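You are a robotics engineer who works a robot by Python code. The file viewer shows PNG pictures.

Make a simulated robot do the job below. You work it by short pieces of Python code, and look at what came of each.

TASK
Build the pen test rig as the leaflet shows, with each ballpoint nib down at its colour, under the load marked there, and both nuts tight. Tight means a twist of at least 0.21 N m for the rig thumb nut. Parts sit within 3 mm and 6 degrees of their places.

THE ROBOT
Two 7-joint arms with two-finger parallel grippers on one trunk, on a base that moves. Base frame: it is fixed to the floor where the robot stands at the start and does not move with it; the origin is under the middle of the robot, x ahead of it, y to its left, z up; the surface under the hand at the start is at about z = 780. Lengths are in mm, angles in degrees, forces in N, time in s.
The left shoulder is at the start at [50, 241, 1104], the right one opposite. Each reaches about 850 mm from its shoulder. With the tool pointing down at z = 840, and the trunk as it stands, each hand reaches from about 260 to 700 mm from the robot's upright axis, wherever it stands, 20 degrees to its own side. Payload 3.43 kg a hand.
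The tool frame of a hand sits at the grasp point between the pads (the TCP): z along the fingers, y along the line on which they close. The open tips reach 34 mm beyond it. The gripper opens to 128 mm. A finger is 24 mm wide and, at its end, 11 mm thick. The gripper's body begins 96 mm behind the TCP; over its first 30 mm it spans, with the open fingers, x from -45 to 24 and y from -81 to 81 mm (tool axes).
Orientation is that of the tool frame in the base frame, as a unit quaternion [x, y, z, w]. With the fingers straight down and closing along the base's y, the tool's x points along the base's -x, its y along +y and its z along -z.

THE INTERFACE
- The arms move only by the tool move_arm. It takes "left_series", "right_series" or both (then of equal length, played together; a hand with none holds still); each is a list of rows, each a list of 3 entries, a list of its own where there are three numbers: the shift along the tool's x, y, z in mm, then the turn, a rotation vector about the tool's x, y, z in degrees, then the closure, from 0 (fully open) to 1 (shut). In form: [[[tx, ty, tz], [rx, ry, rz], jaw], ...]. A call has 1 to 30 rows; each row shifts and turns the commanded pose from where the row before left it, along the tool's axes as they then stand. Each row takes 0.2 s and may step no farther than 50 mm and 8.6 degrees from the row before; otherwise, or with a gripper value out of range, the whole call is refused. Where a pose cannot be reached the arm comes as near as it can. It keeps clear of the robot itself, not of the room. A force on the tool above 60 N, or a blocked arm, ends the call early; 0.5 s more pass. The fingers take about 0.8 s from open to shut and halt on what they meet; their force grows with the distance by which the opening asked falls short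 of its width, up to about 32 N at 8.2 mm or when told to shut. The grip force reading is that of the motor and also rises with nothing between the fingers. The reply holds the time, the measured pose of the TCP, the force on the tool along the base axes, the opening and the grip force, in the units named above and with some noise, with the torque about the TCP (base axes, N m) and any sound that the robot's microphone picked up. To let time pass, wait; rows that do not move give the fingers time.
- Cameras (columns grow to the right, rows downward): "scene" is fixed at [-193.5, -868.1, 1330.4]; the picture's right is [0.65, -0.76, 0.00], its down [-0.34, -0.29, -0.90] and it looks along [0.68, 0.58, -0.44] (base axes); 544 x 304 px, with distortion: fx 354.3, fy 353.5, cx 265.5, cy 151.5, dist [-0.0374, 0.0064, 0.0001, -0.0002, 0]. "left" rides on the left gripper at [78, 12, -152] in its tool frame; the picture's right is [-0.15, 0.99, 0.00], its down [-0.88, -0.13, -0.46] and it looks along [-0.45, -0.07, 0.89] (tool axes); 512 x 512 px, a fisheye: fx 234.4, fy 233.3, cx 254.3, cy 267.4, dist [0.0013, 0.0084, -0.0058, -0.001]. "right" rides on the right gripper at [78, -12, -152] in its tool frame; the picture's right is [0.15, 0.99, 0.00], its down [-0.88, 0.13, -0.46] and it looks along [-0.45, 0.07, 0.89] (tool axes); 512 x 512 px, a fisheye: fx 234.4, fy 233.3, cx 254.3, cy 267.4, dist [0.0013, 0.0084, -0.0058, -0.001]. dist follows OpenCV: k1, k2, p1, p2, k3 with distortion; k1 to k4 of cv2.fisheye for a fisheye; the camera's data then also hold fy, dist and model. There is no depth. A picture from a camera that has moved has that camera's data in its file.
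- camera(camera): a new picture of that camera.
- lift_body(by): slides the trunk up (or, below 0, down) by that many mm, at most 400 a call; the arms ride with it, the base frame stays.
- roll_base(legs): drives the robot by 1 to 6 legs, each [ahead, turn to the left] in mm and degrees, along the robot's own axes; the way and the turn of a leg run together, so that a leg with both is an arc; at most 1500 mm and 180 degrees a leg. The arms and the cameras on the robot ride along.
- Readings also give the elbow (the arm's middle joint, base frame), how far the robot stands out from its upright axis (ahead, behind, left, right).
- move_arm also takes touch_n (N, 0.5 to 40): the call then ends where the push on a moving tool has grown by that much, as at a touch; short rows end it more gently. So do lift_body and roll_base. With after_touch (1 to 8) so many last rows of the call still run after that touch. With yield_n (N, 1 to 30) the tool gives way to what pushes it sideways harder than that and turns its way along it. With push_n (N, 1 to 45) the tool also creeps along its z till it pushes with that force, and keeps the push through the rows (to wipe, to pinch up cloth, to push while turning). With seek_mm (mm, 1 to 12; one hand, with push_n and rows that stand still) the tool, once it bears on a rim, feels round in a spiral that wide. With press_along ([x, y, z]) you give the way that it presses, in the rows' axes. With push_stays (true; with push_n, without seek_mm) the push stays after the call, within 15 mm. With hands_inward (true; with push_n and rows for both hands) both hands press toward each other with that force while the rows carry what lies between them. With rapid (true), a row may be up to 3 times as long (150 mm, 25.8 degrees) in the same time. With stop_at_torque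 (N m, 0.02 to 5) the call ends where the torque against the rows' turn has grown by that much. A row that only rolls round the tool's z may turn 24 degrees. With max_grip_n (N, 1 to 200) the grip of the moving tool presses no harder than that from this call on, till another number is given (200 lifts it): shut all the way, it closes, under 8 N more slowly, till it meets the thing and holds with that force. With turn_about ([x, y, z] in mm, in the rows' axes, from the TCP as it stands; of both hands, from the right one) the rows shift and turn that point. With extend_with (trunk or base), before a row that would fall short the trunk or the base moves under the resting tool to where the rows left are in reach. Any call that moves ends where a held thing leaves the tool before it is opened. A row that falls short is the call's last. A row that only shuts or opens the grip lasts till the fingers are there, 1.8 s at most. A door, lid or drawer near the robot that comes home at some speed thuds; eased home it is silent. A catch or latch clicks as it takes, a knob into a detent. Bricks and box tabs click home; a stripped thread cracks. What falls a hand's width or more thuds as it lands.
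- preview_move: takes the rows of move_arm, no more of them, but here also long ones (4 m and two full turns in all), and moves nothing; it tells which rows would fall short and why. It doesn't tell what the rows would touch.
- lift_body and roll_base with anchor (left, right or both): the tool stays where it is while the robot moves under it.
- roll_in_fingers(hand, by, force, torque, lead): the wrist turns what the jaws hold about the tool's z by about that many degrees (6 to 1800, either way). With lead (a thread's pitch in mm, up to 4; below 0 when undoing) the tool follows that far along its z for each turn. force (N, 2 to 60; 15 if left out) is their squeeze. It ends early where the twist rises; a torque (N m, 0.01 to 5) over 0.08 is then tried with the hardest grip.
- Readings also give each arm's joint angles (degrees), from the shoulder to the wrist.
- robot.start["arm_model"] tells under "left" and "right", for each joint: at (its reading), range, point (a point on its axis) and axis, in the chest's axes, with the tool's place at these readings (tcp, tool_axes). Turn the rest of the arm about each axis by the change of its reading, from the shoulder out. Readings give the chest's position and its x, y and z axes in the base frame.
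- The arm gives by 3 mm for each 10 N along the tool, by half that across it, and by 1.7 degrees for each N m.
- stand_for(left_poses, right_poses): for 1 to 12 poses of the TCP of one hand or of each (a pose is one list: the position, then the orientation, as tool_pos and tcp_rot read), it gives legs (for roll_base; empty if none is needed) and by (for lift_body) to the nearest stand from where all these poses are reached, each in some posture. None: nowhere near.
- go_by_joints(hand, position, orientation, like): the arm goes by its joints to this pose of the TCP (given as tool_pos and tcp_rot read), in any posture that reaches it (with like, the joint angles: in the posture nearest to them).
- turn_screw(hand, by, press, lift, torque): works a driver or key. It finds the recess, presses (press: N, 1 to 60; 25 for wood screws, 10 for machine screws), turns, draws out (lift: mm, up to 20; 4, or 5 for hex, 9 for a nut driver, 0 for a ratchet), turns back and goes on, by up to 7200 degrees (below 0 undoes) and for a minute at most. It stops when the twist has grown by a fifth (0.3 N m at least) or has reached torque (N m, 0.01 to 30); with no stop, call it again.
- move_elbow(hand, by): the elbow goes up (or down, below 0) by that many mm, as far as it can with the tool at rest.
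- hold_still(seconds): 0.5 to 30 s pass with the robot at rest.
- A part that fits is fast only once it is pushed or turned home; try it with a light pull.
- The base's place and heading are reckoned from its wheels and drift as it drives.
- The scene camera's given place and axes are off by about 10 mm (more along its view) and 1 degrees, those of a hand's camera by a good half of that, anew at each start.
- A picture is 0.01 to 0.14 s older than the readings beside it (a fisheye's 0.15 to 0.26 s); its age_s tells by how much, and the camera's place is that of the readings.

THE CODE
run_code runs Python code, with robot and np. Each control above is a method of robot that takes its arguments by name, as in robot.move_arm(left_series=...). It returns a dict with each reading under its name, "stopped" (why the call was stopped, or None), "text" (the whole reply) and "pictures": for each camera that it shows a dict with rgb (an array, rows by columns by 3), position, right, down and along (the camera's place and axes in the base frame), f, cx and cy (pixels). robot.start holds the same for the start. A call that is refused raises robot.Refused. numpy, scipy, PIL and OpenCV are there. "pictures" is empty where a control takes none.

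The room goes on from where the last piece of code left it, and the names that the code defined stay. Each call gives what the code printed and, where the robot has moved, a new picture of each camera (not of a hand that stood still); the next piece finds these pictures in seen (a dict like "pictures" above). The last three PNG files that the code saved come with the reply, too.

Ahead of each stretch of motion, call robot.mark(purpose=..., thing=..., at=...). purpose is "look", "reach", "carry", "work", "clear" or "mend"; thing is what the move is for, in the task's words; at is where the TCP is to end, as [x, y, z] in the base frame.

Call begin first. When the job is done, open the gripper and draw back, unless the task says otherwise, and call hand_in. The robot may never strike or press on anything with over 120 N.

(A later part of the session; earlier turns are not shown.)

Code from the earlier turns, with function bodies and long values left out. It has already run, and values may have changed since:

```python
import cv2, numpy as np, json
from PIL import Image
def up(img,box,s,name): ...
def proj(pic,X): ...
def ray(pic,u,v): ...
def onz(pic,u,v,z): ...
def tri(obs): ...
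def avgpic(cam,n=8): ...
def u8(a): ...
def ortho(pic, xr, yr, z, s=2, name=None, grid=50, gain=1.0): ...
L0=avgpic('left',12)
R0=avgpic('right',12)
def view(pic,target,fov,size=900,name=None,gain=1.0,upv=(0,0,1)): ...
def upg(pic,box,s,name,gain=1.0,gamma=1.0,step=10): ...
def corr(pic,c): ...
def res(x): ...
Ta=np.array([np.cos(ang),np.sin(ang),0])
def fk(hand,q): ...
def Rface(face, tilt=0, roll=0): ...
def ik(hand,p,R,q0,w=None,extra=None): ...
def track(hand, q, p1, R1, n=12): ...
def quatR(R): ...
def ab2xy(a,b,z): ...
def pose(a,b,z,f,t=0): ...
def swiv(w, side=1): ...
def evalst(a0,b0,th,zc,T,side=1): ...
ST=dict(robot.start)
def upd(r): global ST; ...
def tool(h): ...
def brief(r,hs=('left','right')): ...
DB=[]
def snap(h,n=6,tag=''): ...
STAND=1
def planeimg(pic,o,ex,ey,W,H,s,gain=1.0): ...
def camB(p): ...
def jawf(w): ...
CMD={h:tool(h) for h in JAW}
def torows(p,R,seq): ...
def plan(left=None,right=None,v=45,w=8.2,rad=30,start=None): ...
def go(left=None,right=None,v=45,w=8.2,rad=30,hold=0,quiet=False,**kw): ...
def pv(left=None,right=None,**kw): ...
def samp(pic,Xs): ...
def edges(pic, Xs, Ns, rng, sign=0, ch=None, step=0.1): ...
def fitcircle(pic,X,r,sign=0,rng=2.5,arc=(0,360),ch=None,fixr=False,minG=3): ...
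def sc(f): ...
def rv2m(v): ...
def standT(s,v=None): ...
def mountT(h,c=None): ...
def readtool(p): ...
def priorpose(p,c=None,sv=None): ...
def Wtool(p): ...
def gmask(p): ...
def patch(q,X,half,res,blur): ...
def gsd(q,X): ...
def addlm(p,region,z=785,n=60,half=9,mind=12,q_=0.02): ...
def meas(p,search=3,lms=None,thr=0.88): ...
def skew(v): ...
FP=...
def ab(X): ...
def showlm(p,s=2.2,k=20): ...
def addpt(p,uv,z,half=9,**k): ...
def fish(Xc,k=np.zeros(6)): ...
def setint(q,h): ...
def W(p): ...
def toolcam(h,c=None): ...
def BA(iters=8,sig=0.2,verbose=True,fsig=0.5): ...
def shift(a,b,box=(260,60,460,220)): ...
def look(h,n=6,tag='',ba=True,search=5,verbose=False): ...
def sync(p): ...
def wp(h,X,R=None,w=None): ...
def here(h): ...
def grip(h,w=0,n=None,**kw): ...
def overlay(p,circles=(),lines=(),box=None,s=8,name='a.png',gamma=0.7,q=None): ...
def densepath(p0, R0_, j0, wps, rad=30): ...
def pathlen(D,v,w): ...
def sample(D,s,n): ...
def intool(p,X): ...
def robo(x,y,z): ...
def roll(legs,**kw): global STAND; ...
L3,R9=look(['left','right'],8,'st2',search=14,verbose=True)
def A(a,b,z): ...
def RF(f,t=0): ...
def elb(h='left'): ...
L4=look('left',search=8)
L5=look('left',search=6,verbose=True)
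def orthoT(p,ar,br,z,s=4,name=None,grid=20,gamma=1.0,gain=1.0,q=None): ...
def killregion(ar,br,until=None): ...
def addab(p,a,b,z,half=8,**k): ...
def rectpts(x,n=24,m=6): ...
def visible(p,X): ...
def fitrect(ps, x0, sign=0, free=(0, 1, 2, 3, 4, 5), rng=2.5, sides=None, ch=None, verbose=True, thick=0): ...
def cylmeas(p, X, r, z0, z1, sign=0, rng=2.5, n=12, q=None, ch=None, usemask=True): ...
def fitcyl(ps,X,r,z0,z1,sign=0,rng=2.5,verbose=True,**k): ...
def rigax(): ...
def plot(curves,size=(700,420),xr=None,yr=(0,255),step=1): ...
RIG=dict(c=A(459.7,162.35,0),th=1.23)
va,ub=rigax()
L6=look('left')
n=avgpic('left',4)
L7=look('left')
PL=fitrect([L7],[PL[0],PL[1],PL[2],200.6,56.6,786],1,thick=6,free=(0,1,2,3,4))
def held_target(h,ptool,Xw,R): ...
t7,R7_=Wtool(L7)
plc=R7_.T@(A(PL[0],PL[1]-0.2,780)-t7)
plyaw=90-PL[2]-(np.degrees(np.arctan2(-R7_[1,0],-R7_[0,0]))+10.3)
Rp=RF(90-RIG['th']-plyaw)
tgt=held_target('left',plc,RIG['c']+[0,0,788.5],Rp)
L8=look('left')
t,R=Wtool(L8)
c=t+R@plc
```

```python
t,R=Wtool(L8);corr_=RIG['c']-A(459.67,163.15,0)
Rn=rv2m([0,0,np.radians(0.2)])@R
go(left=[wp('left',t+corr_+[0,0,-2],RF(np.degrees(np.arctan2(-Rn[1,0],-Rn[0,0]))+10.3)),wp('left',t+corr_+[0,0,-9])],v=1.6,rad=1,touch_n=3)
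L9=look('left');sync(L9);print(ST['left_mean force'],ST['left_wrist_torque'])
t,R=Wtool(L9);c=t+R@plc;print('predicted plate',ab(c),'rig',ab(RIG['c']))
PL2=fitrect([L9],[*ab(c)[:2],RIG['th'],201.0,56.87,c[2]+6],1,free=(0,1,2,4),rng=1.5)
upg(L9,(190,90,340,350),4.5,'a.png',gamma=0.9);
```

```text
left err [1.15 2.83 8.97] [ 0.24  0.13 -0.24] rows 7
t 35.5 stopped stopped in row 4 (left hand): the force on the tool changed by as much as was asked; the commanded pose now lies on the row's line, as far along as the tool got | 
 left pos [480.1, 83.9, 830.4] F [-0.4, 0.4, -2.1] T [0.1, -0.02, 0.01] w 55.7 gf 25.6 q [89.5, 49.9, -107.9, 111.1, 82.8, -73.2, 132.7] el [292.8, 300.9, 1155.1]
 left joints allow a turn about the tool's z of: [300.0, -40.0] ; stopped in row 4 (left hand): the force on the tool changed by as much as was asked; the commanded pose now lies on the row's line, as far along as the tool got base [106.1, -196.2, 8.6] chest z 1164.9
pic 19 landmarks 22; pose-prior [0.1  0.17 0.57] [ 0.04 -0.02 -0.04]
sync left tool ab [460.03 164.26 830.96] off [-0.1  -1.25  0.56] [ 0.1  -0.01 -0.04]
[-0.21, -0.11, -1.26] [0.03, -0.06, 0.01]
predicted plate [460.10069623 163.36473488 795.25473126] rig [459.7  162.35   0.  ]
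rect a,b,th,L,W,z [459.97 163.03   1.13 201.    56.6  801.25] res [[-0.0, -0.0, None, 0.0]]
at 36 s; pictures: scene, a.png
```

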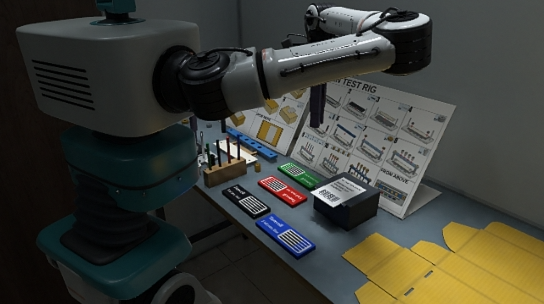

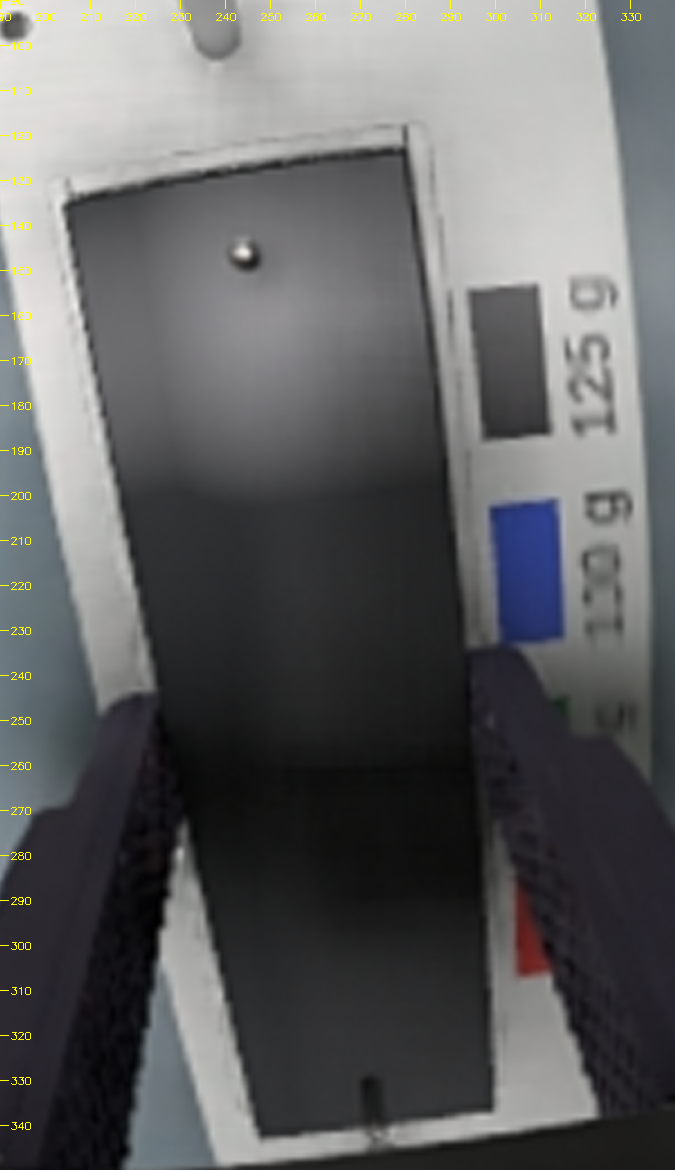

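```python
def nudge(h,d,dyaw=0,v=2.5,hold=0,**kw):
    # shift by d = (a,b,z) from the commanded pose
    Rs,ts=standT(STAND);p,R=CMD[h]
    return go(**{h:[(p+Rs.T@A(*d),rv2m([0,0,np.radians(dyaw)])@R)]},v=v,hold=hold,quiet=True,**kw)
def st(h):
    print(h,'z',ST[h+'_tool_pos'][2],'meanF',ST.get(h+'_mean force'),'T',ST[h+'_wrist_torque'],'w',ST[h+'_grip_width'],'gf',ST[h+'_gripper_force'],'stopped',ST['stopped'])
nudge('left',(-0.25,-0.8,-3.0),0.05)
L10=look('left');sync(L10);st('left')
t,R=Wtool(L10);c=t+R@plc;print('predicted plate',ab(c),'rig',ab(RIG['c']))
PL2=fitrect([L10],[*ab(c)[:2],RIG['th'],201.0,56.87,c[2]+6],1,free=(0,1,2,4),rng=1.5)
```

```text
pic 20 landmarks 22; pose-prior [ 0.2  -1.27  0.18] [-0.02  0.02 -0.07]
sync left tool ab [460.11 163.01 830.29] off [ 0.09 -1.55  2.89] [-0.1  -0.04 -0.16]
left z 830.2 meanF [-1.36, 1.0, 4.79] T [-0.07, -0.1, -0.05] w 55.7 gf 25.2 stopped None
predicted plate [460.21574683 161.99590854 794.59539799] rig [459.7  162.35   0.  ]
rect a,b,th,L,W,z [460.08 162.19   1.23 201.    56.77 800.6 ] res [[-0.01, 0.02, None, 0.0]]
at 37 s; pictures: scene
```

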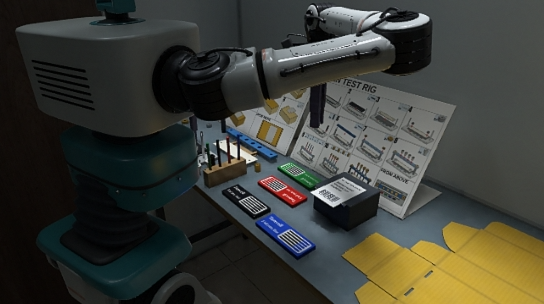

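```python
upd(robot.hold_still(seconds=0.5));st('left')
ims=[]
for k,(n_,t_,h_,rg_) in enumerate(((va,ub,29,(-90,-30)),(-va,ub,29,(-90,-30)),(va,ub,29,(-30,60)),(-ub,va,101,(-18,18)))):
    cv_=[]
    for p in (L4,L5,L7,L10):
        q=W(p);c=RIG['c']+[0,0,794.5]
        t=np.arange(-5,9,.1);I=samp(q,c+(h_+t)[:,None,None]*n_+np.linspace(*rg_,40)[None,:,None]*t_).mean((1,2));cv_.append((h_+t,I,'side %d pic %d cam %s'%(k,p['id'],np.round([(q['position']-c)@n_-h_,q['position'][2]-794.5]))))
    ims.append(plot(cv_))
Image.fromarray(np.vstack([np.hstack(ims[:2]),np.hstack(ims[2:])])).save('a.png')
upg(L10,(190,105,310,200),11,'b.png',gamma=1.3);upg(L7,(290,10,400,110),10,'c.png',gamma=1.3);
```

```text
left z 830.2 meanF [-1.11, 0.86, 4.1] T [-0.13, -0.08, -0.08] w 55.7 gf 24.9 stopped None
at 38 s; pictures: scene, a.png, b.png, c.png
```

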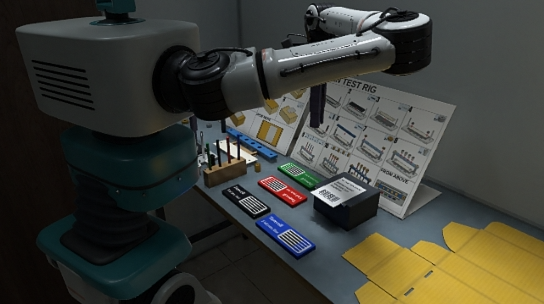

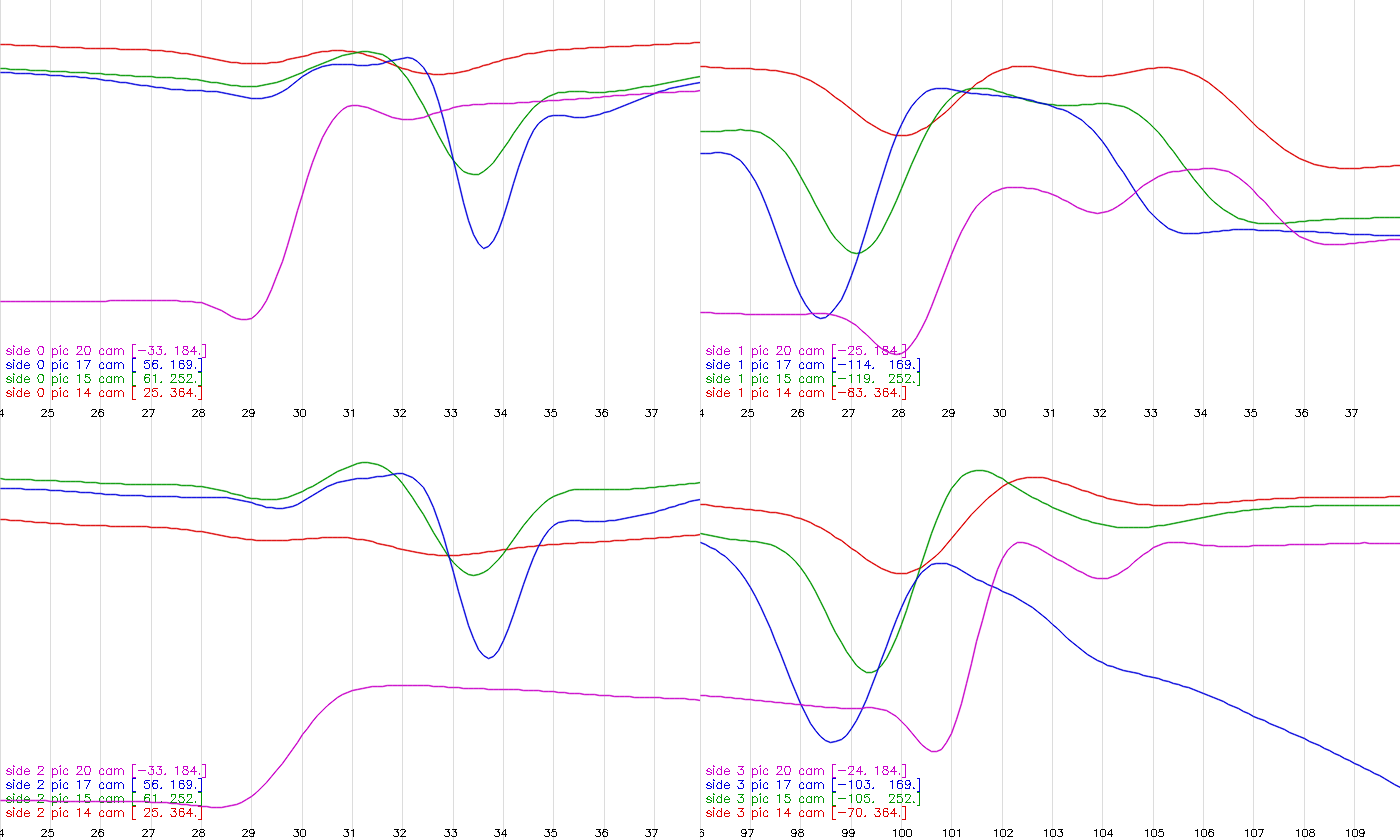

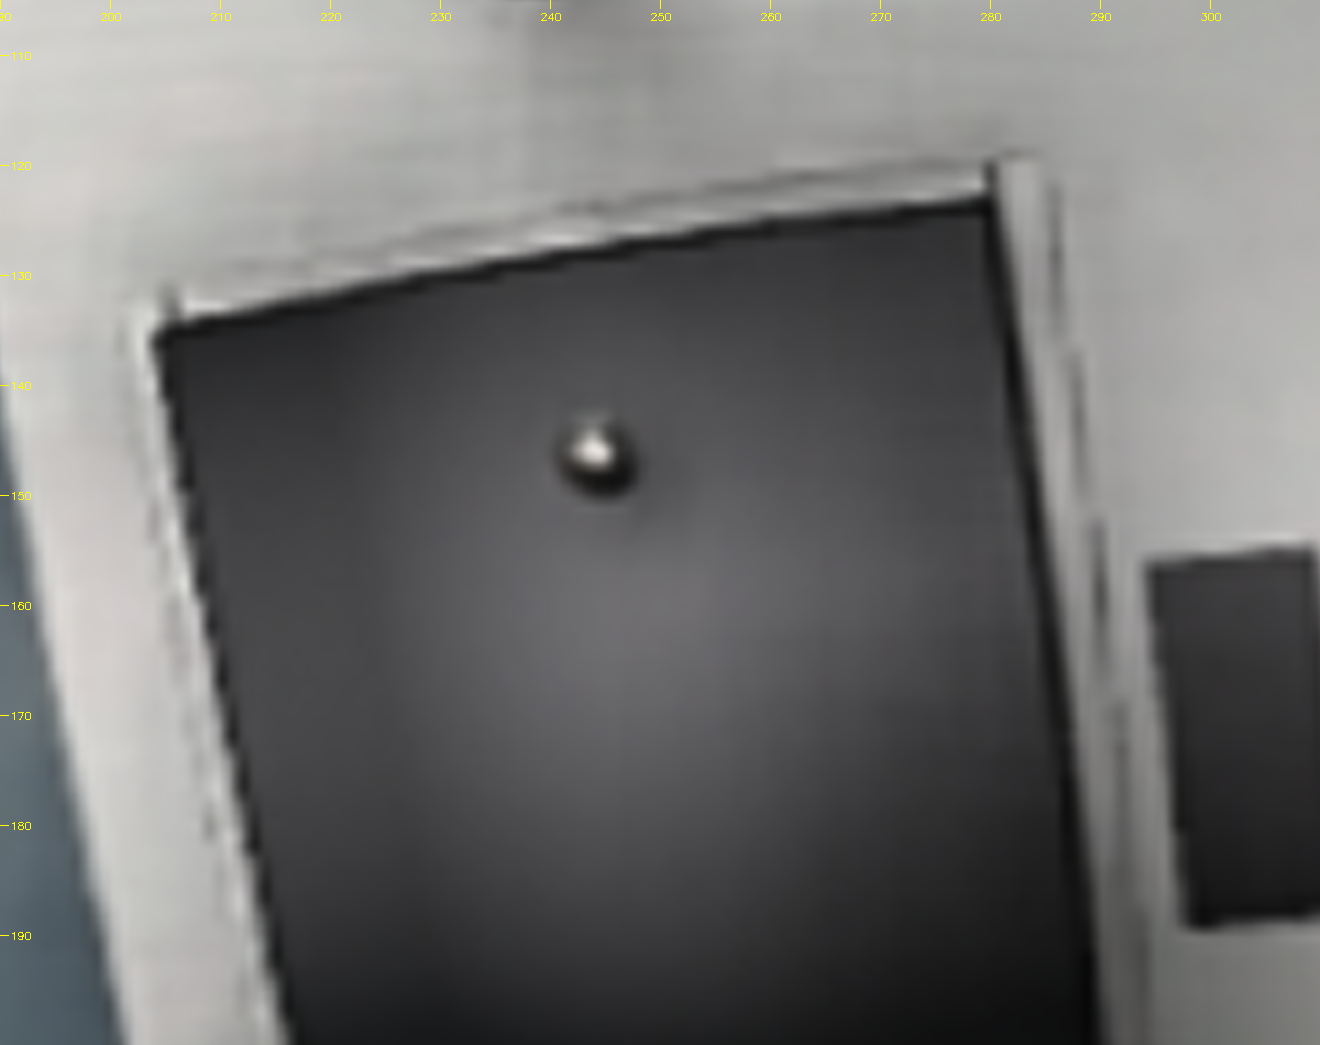

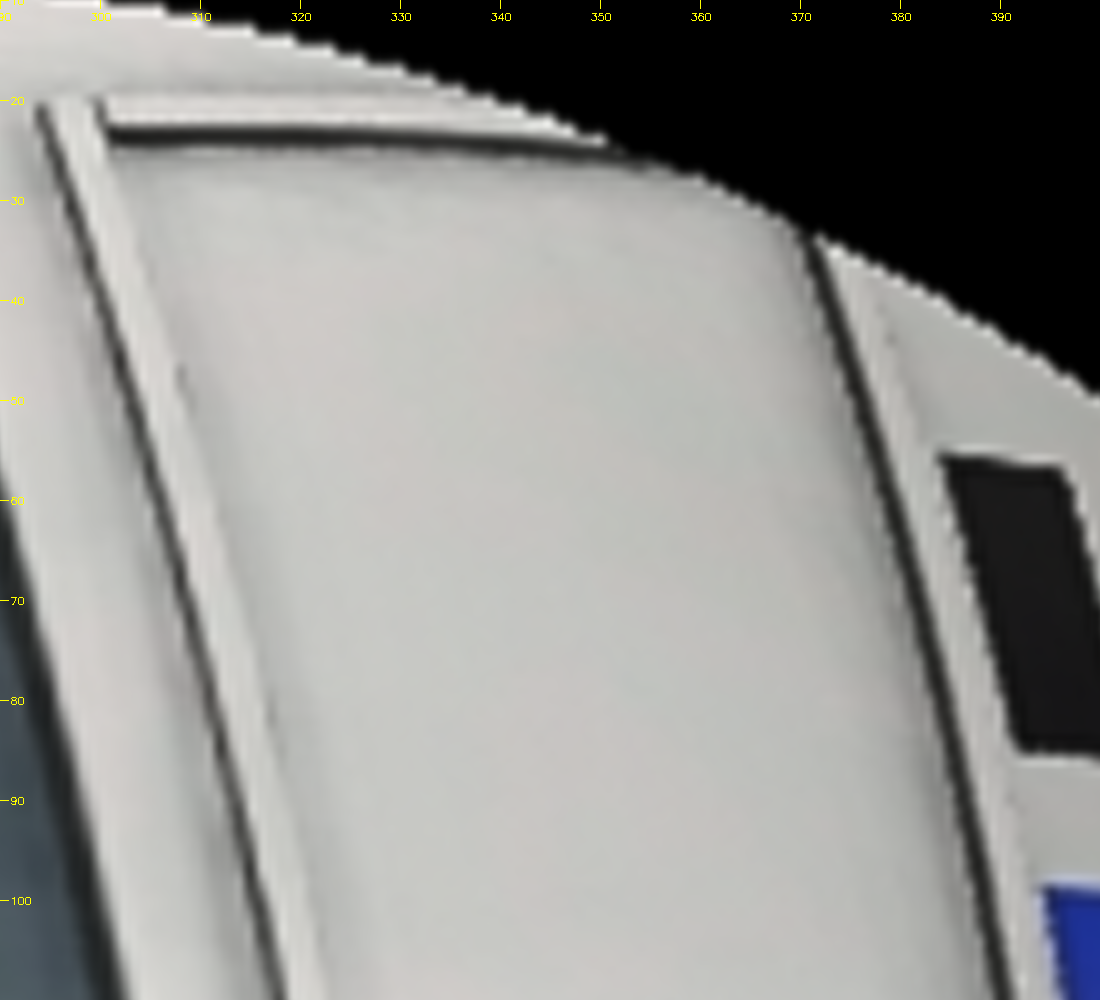

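```python
ims=[]
for (n_,t_,h_,rg_,ps) in ((va,ub,43,(-60,20),(L4,L5,L6,L7)),(-va,ub,67,(-60,20),(L0,L4,L5,L7,L10,R0))):
    cv_=[]
    for p in ps:
        q=W(p);c=RIG['c']+[0,0,789]
        t=np.arange(-5,9,.1);I=samp(q,c+(h_+t)[:,None,None]*n_+np.linspace(*rg_,40)[None,:,None]*t_).mean((1,2));cv_.append((h_+t,I,'pic %d cam %s'%(p['id'],np.round([(q['position']-c)@n_-h_,q['position'][2]-789]))))
    ims.append(plot(cv_))
Image.fromarray(np.hstack(ims)).save('a.png')
upg(L10,(130,10,350,200),6,'b.png',gamma=0.9)
upg(L10,(60,200,220,360),7,'c.png',gamma=0.7);
```

```text
at 38 s; pictures: a.png, b.png, c.png
```

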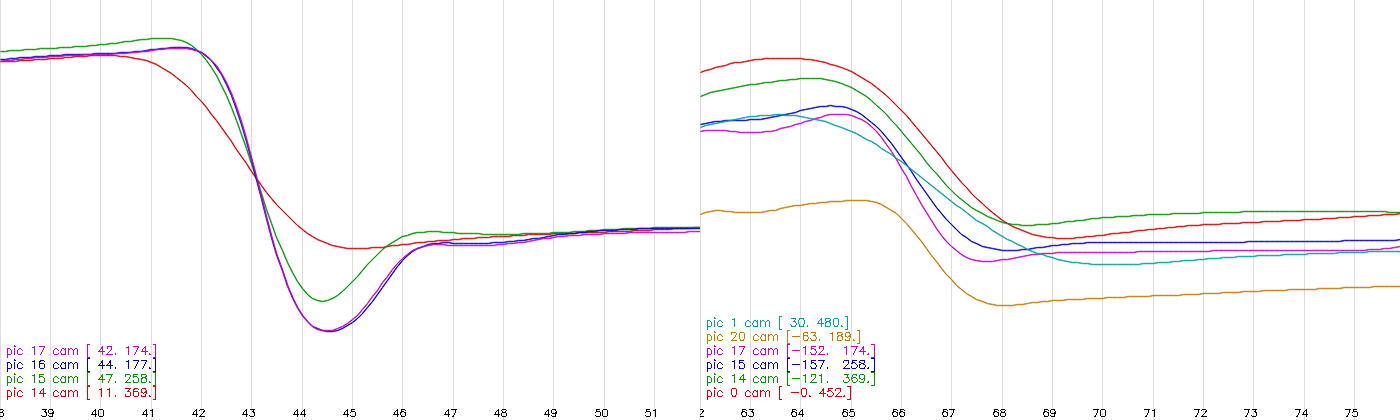

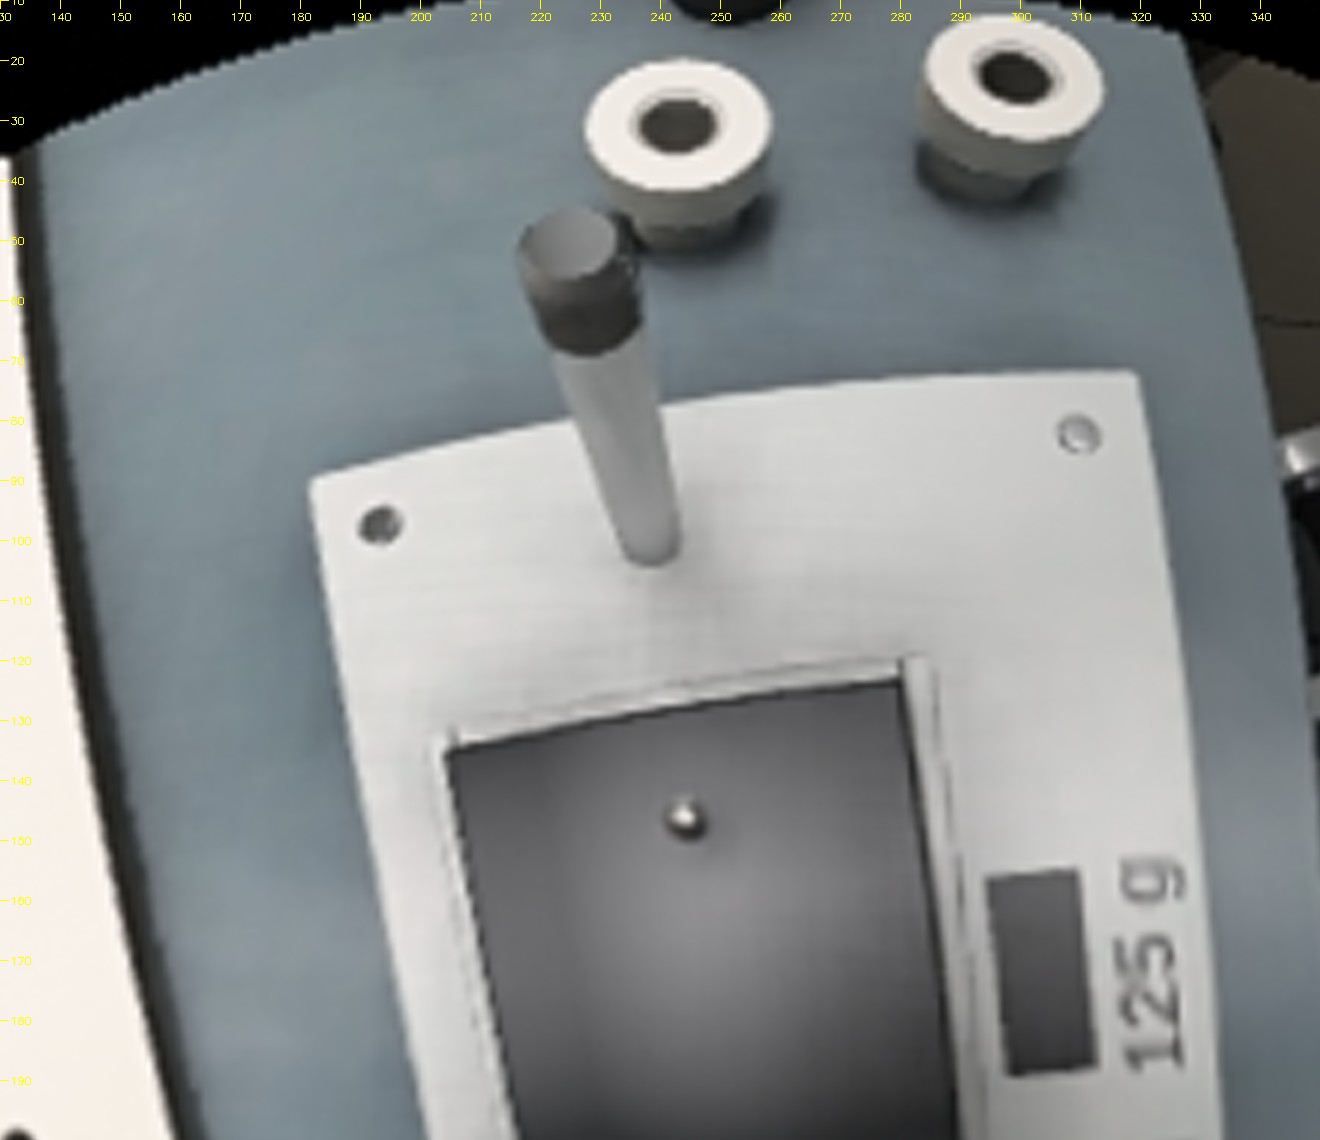

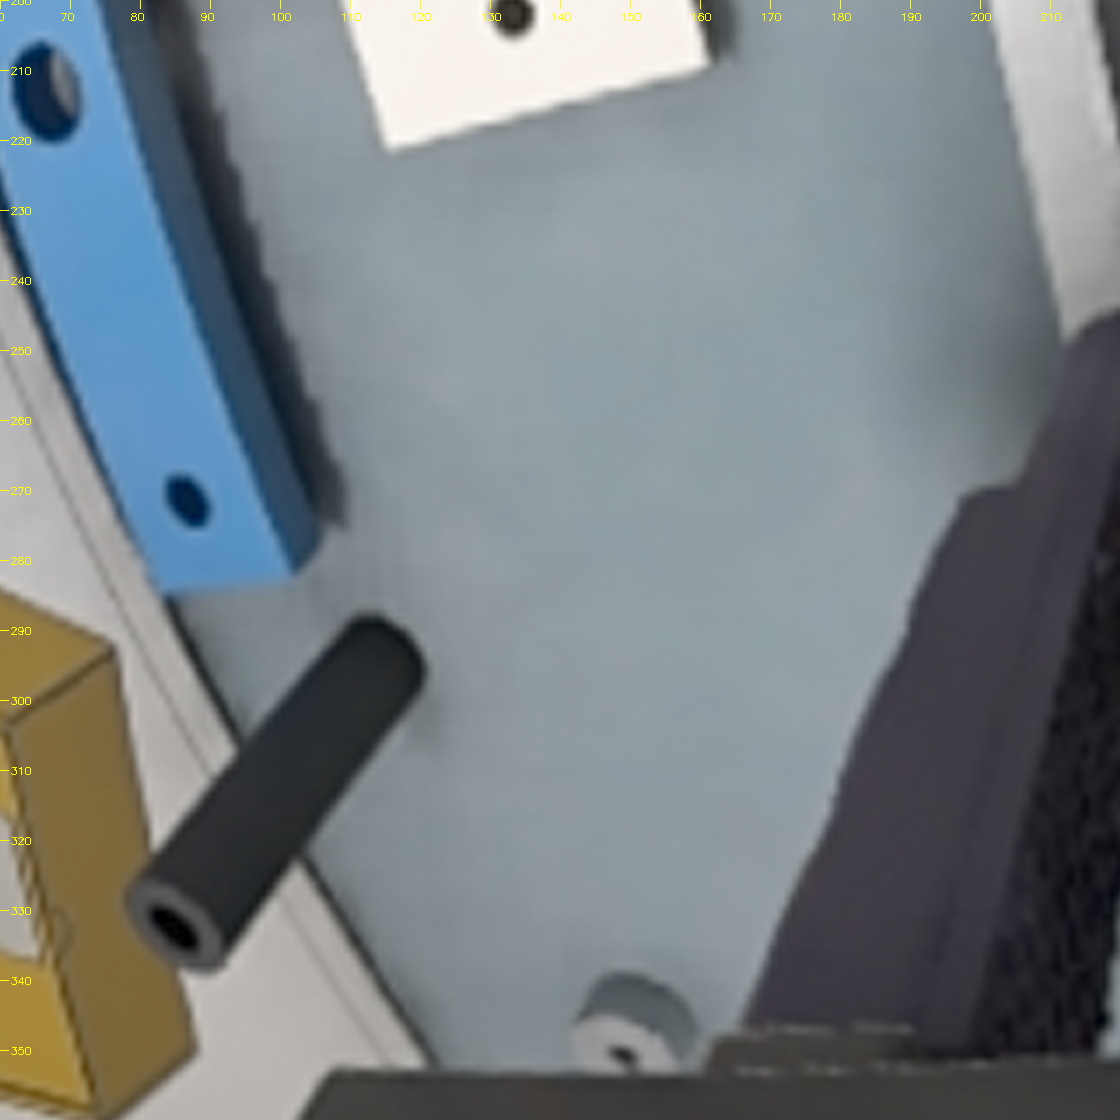

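```python
nudge('left',(-1.0,0,0))
L11=look('left');sync(L11);st('left')
t,R=Wtool(L11);c=t+R@plc;print('predicted plate',ab(c),'rig',ab(RIG['c']))
PL2=fitrect([L11],[*ab(c)[:2],RIG['th'],201.0,56.87,c[2]+6],1,free=(0,1,2,4),rng=1.5)
```

```text
pic 21 landmarks 22; pose-prior [ 0.15 -1.09  0.13] [-0.02  0.01 -0.08]
sync left tool ab [460.12 163.04 830.26] off [ 1.05 -1.57  2.86] [-0.09 -0.07 -0.16]
left z 830.2 meanF [1.43, 0.34, 3.66] T [0.02, 0.08, -0.06] w 55.7 gf 25.4 stopped None
predicted plate [460.24607808 162.03677298 794.56436222] rig [459.7  162.35   0.  ]
rect a,b,th,L,W,z [460.09 162.19   1.26 201.    56.79 800.56] res [[-0.01, 0.01, None, 0.0]]
at 39 s; pictures: scene
```

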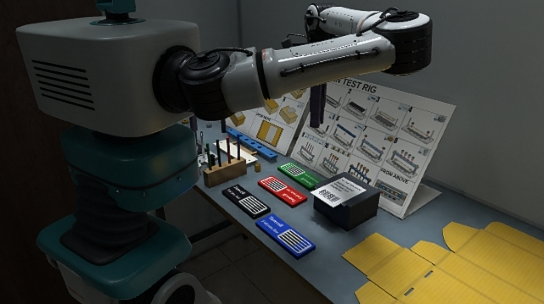

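```python
ims=[]
for p in (L3,L4,L5,L6,L10):
    tc=toolcam('left');row=[]
    for s_ in (-1,1):
        u=proj(tc,np.array([0,s_*(p['w']/2+3),34.])).round().astype(int)
        box=(u[0]-16,u[1]-18,u[0]+16,u[1]+18);im=upg(p,box,9,None,gamma=0.5,step=5)
        for x_ in (-12,-6,0,6,12):
            for z_,col in ((34,(255,0,0)),(24,(0,255,0))):
                v=(proj(tc,np.array([x_,s_*p['w']/2,z_]))-box[:2])*9;cv2.circle(im,tuple(v.round().astype(int)),2,col,-1)
        row.append(im)
    ims.append(np.vstack(row))
Image.fromarray(np.hstack(ims)).save('a.png');print([p['w'] for p in (L3,L4,L5,L6,L10)],mountT('left')[0])
```

```text
[128.0, 100.3, 71.9, 66.1, 55.7] [  78.19980778    4.45100777 -148.1410649 ]
at 39 s; pictures: a.png
```

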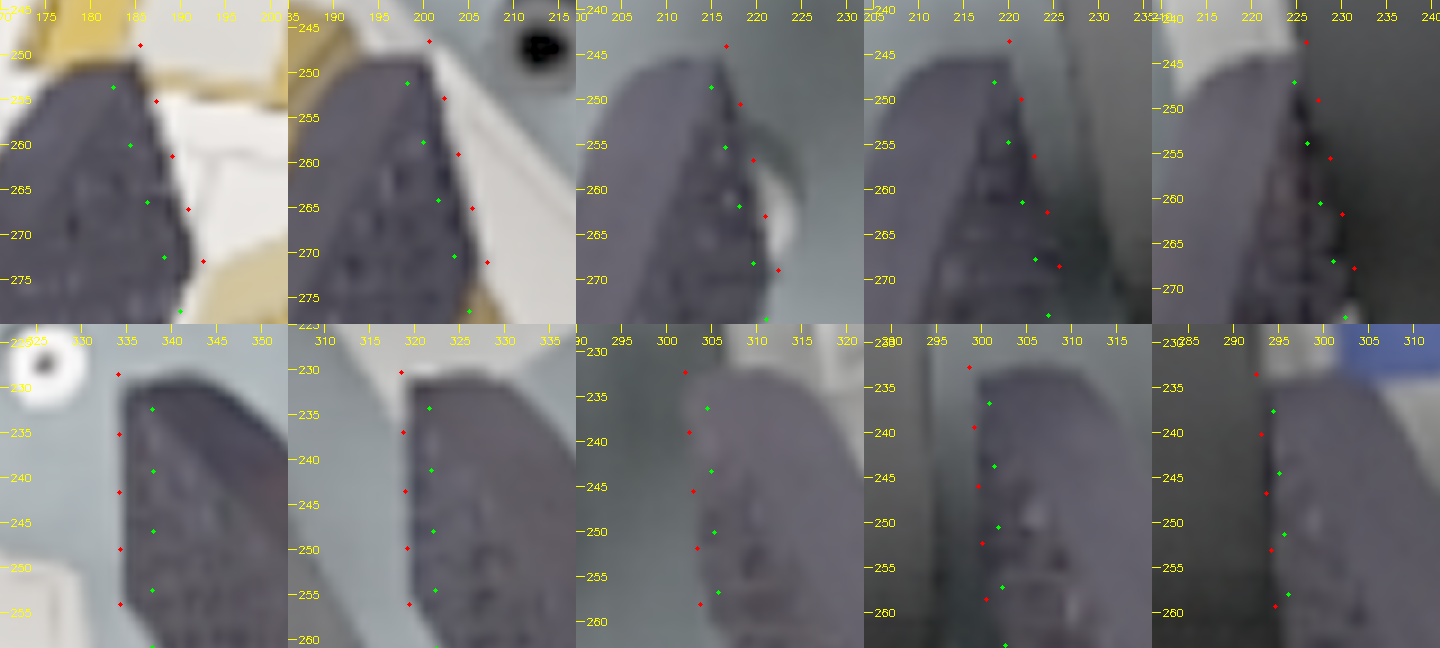

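```python
nudge('left',(0.3,0,1.2))
robot.mark(purpose='clear',thing='dark plate',at=list(here('left')[0]))
grip('left',68)
L12=look('left');sync(L12);st('left')
for z in (795,797,800.5): PL2=fitrect([L12],[459.9,162.2,RIG['th'],201.0,56.87,z],1,free=(0,1,2,4),rng=2)
upg(L12,(190,90,340,350),4.5,'a.png',gamma=0.9);
```

```text
t 40.1 stopped None | 
 left pos [479.1, 82.7, 830.4] F [0.0, 0.2, -1.0] T [-0.01, 0.02, 0.02] w 67.7 gf 0.1 q [89.2, 49.8, -107.7, 111.1, 82.8, -73.3, 132.8] el [294.1, 303.7, 1158.2]
 left joints allow a turn about the tool's z of: [300.0, -40.0] base [106.1, -196.2, 8.6] chest z 1164.9
pic 22 landmarks 22; pose-prior [ 0.1  -0.21 -0.1 ] [ 0.01 -0.01 -0.09]
sync left tool ab [459.61 163.06 830.52] off [ 0.23 -1.4   1.92] [-0.02  0.07 -0.07]
left z 830.4 meanF [0.3, 0.23, 0.14] T [0.0, 0.01, 0.04] w 67.7 gf 0.1 stopped None
rect a,b,th,L,W,z [459.64 161.79   1.37 201.    57.64 795.  ] res [[0.01, -0.01, None, -0.02]]
rect a,b,th,L,W,z [459.55 162.07   1.35 201.    56.97 797.  ] res [[-0.0, -0.0, 1.2, 0.01]]
rect a,b,th,L,W,z [459.56 162.49   1.41 201.    55.89 800.5 ] res [[-0.01, -0.0, None, -0.01]]
at 41 s; pictures: scene, left, a.png
```

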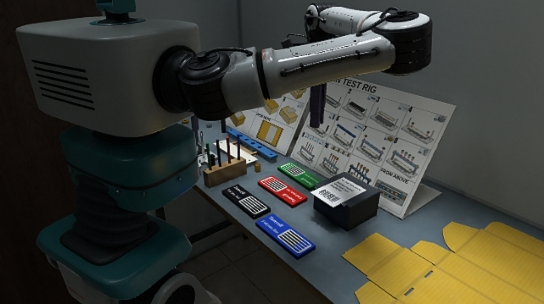

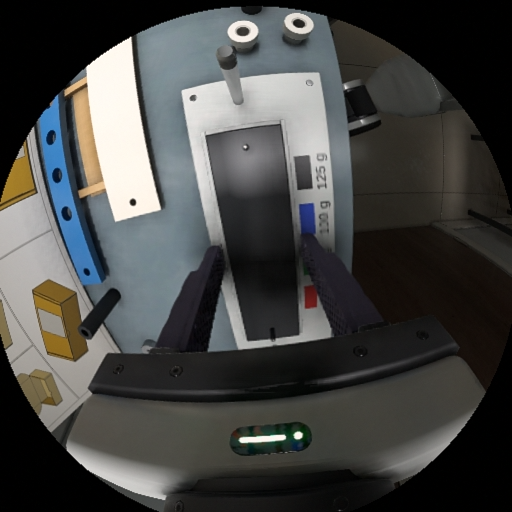

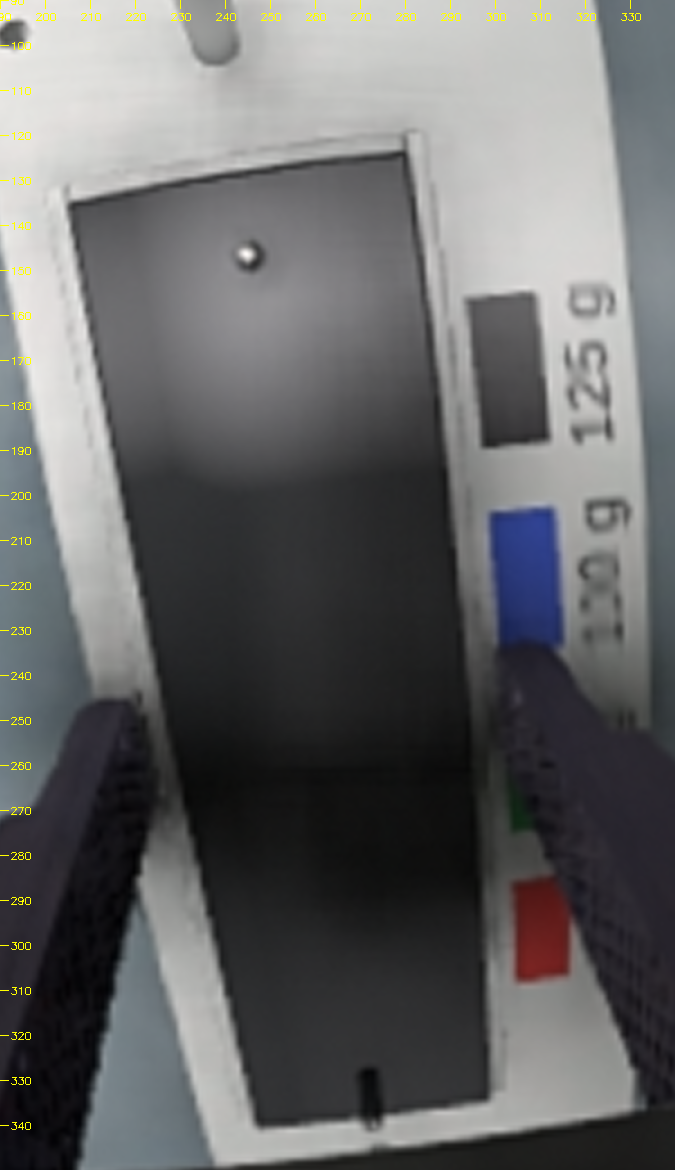

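```python
def lineheight(ps,a0,brange,n_,z0=779,sign=0,rng=5):
    rows=[]
    for p in ps:
        q=W(p);P_=np.array([A(a0,b,z0) for b in np.linspace(*brange,30)]);N=np.tile(n_,(30,1));off,g=edges(q,P_,N,rng,sign);m=(g>2)&visible(p,P_)
        if m.sum()>8: rows.append((p['id'],np.median(off[m]),((q['position']-P_.mean(0))@n_)/(q['position'][2]-z0),np.std(off[m])))
    rows=np.array(rows);c=np.polyfit(rows[:,2],rows[:,1],1);print(rows.round(2),'z',z0-c[0],'off',c[1])
lineheight([L0,L3,L4,L5,L6,L7,L8,L12],367,(60,160),-Ta,sign=-1,rng=7)
CD=fitrect([L3,L4,L5,L8,L12,R9,L0,R0],[562.5,13,0.4,198,50,789],-1)
Image.fromarray(np.hstack([overlay(p,[(A(563.3,98.6,789),3)],s=14,name=None) for p in (L7,)]+[upg(L12,(238,305,308,375),14,None,gamma=0.7)[:980,:980]][:0])).save('a.png')
a=upg(L12,(255,315,290,350),16,None,gamma=0.6);b=upg(L7,(255,315,290,350),16,None,gamma=0.6);c=upg(L12,(228,130,263,165),16,None,gamma=0.7)
Image.fromarray(np.hstack([a,b,c])).save('b.png')
upg(R9,(250,5,400,130),9,'c.png');
```

```text
[[ 0.   -2.93 -0.06  0.89]
 [12.   -3.49 -0.25  0.77]
 [14.   -2.94 -0.38  0.82]
 [15.   -3.52 -0.68  0.74]
 [16.   -4.87 -0.96  0.39]
 [17.   -4.95 -0.96  0.32]
 [18.   -2.67 -0.43  0.59]
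 [22.   -2.74 -0.44  1.78]] z 776.6522896552125 off -2.289701032538137
rect a,b,th,L,W,z [561.91  13.5    0.84 196.56  50.3  789.09] res [[-0.22, -0.21, -0.24, -0.05], [-0.15, 0.05, 0.07, -0.21], [-0.31, 0.01, -0.14, None], [0.02, -0.03, 0.02, None], [0.05, -0.07, -0.05, None], [0.35, -0.33, None, 0.24], [0.54, 0.47, 0.15, 0.44], [0.37, 0.28, 0.57, 0.11]]
at 41 s; pictures: a.png, b.png, c.png
```

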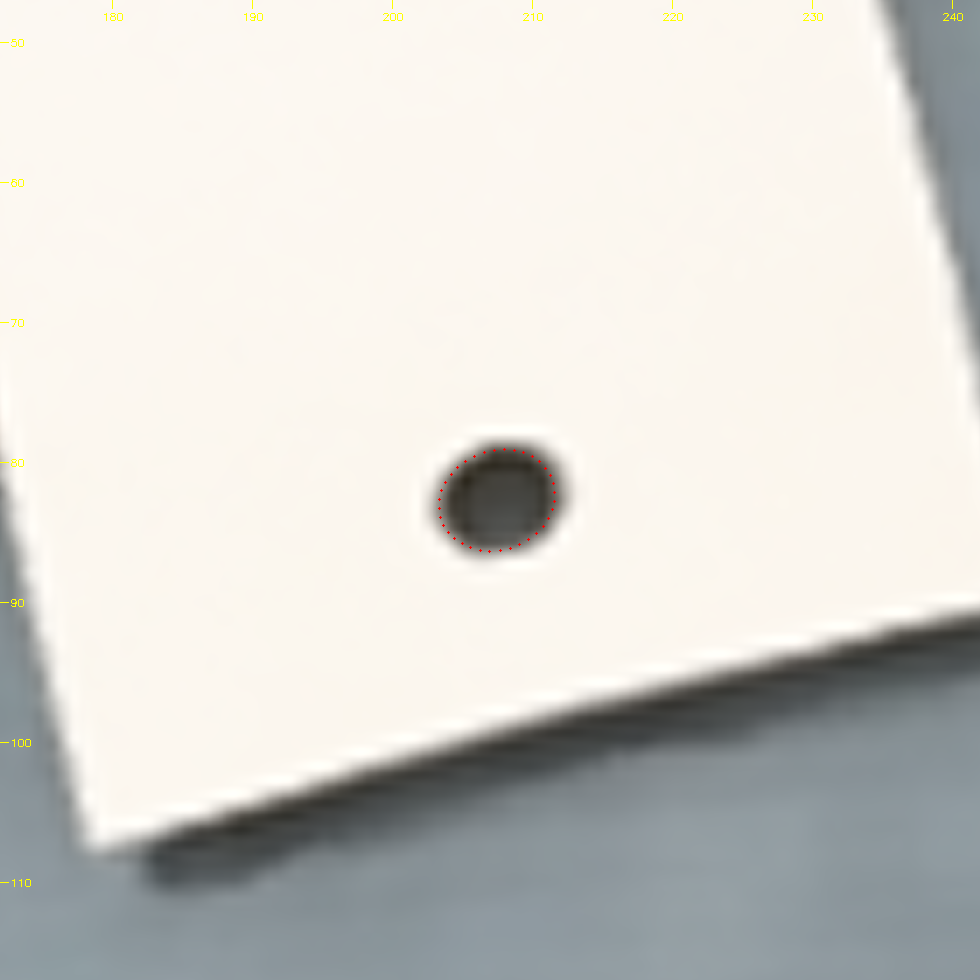

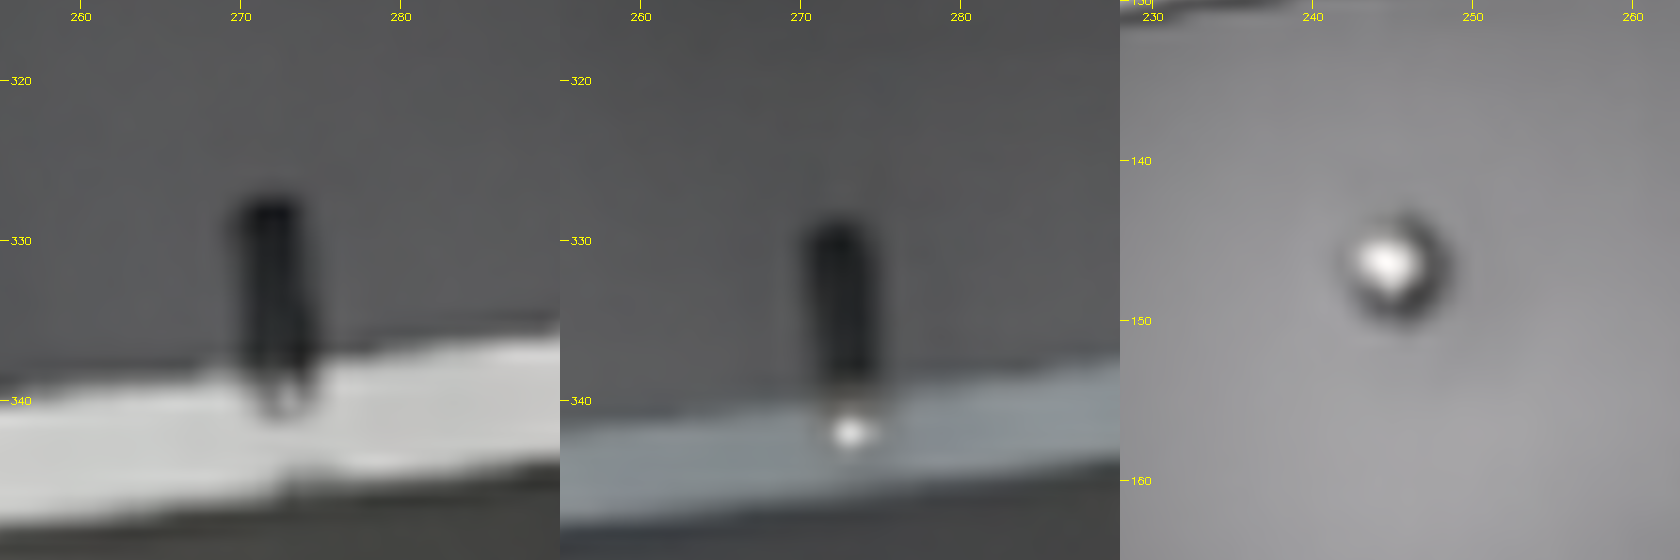

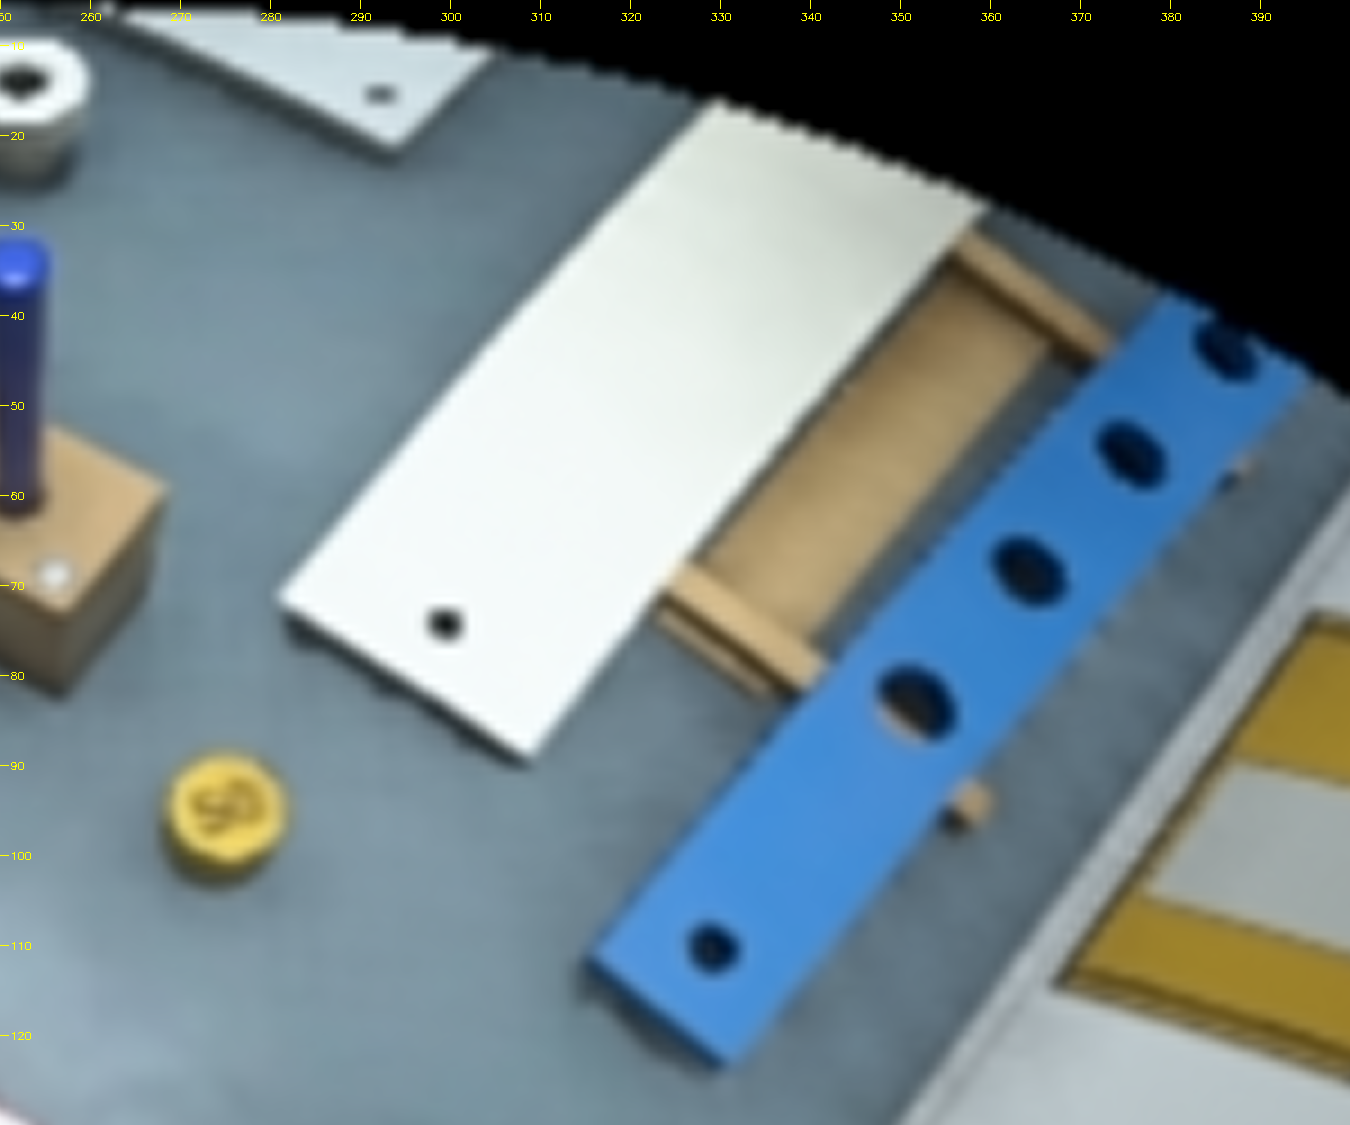

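```python
killregion((535,592),(-90,115),until=len(DB))
robot.mark(purpose='reach',thing='white test card (step 3)',at=list(A(CD[0],CD[1],820)))
go(left=[wp('left',A(460,163,868)),wp('left',A(548,110,872),None,62),wp('left',A(CD[0],CD[1],848),RF(90-CD[2]))],rad=25);elb()
L13=look('left');sync(L13)
CD=fitrect([L13,L8,L12,L5],[561.9,13.5,0.84,196.3,50.1,789],-1)
CD=fitrect([L13],CD,-1,free=(0,1,2,3,4))
upg(L13,(170,60,350,350),4,'a.png',gamma=1);
```

```text
left err [-0.37 -1.87  0.02] [ 0.04 -0.18  0.27] rows 7
t 42.4 stopped None | 
 left pos [554.2, -83.3, 846.1] F [-0.7, 1.4, 0.3] T [-0.02, -0.01, 0.02] w 61.6 gf 0.1 q [87.9, 17.8, -102.7, 89.0, 88.0, -76.6, 142.7] el [400.3, 167.9, 1151.1]
 left joints allow a turn about the tool's z of: [310.0, -30.0] base [106.1, -196.2, 8.6] chest z 1167.4
elbow ab [ 367.  234. 1151.]
pic 23 landmarks 17; pose-prior [-0.36  0.   -0.03] [0.04 0.01 0.08]
sync left tool ab [561.06  13.01 846.18] off [-0.69 -1.8   0.1 ] [ 0.02 -0.2   0.15]
rect a,b,th,L,W,z [561.99  13.7    0.87 196.22  50.2  789.02] res [[0.03, -0.15, 0.32, 0.01], [0.03, 0.05, 0.03, None], [0.02, 0.02, -0.03, None], [-0.21, 0.04, -0.1, None]]
rect a,b,th,L,W,z [562.09  13.84   0.91 196.5   50.1  789.02] res [[-0.03, 0.02, 0.01, 0.0]]
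at 43 s; pictures: scene, left, a.png
```

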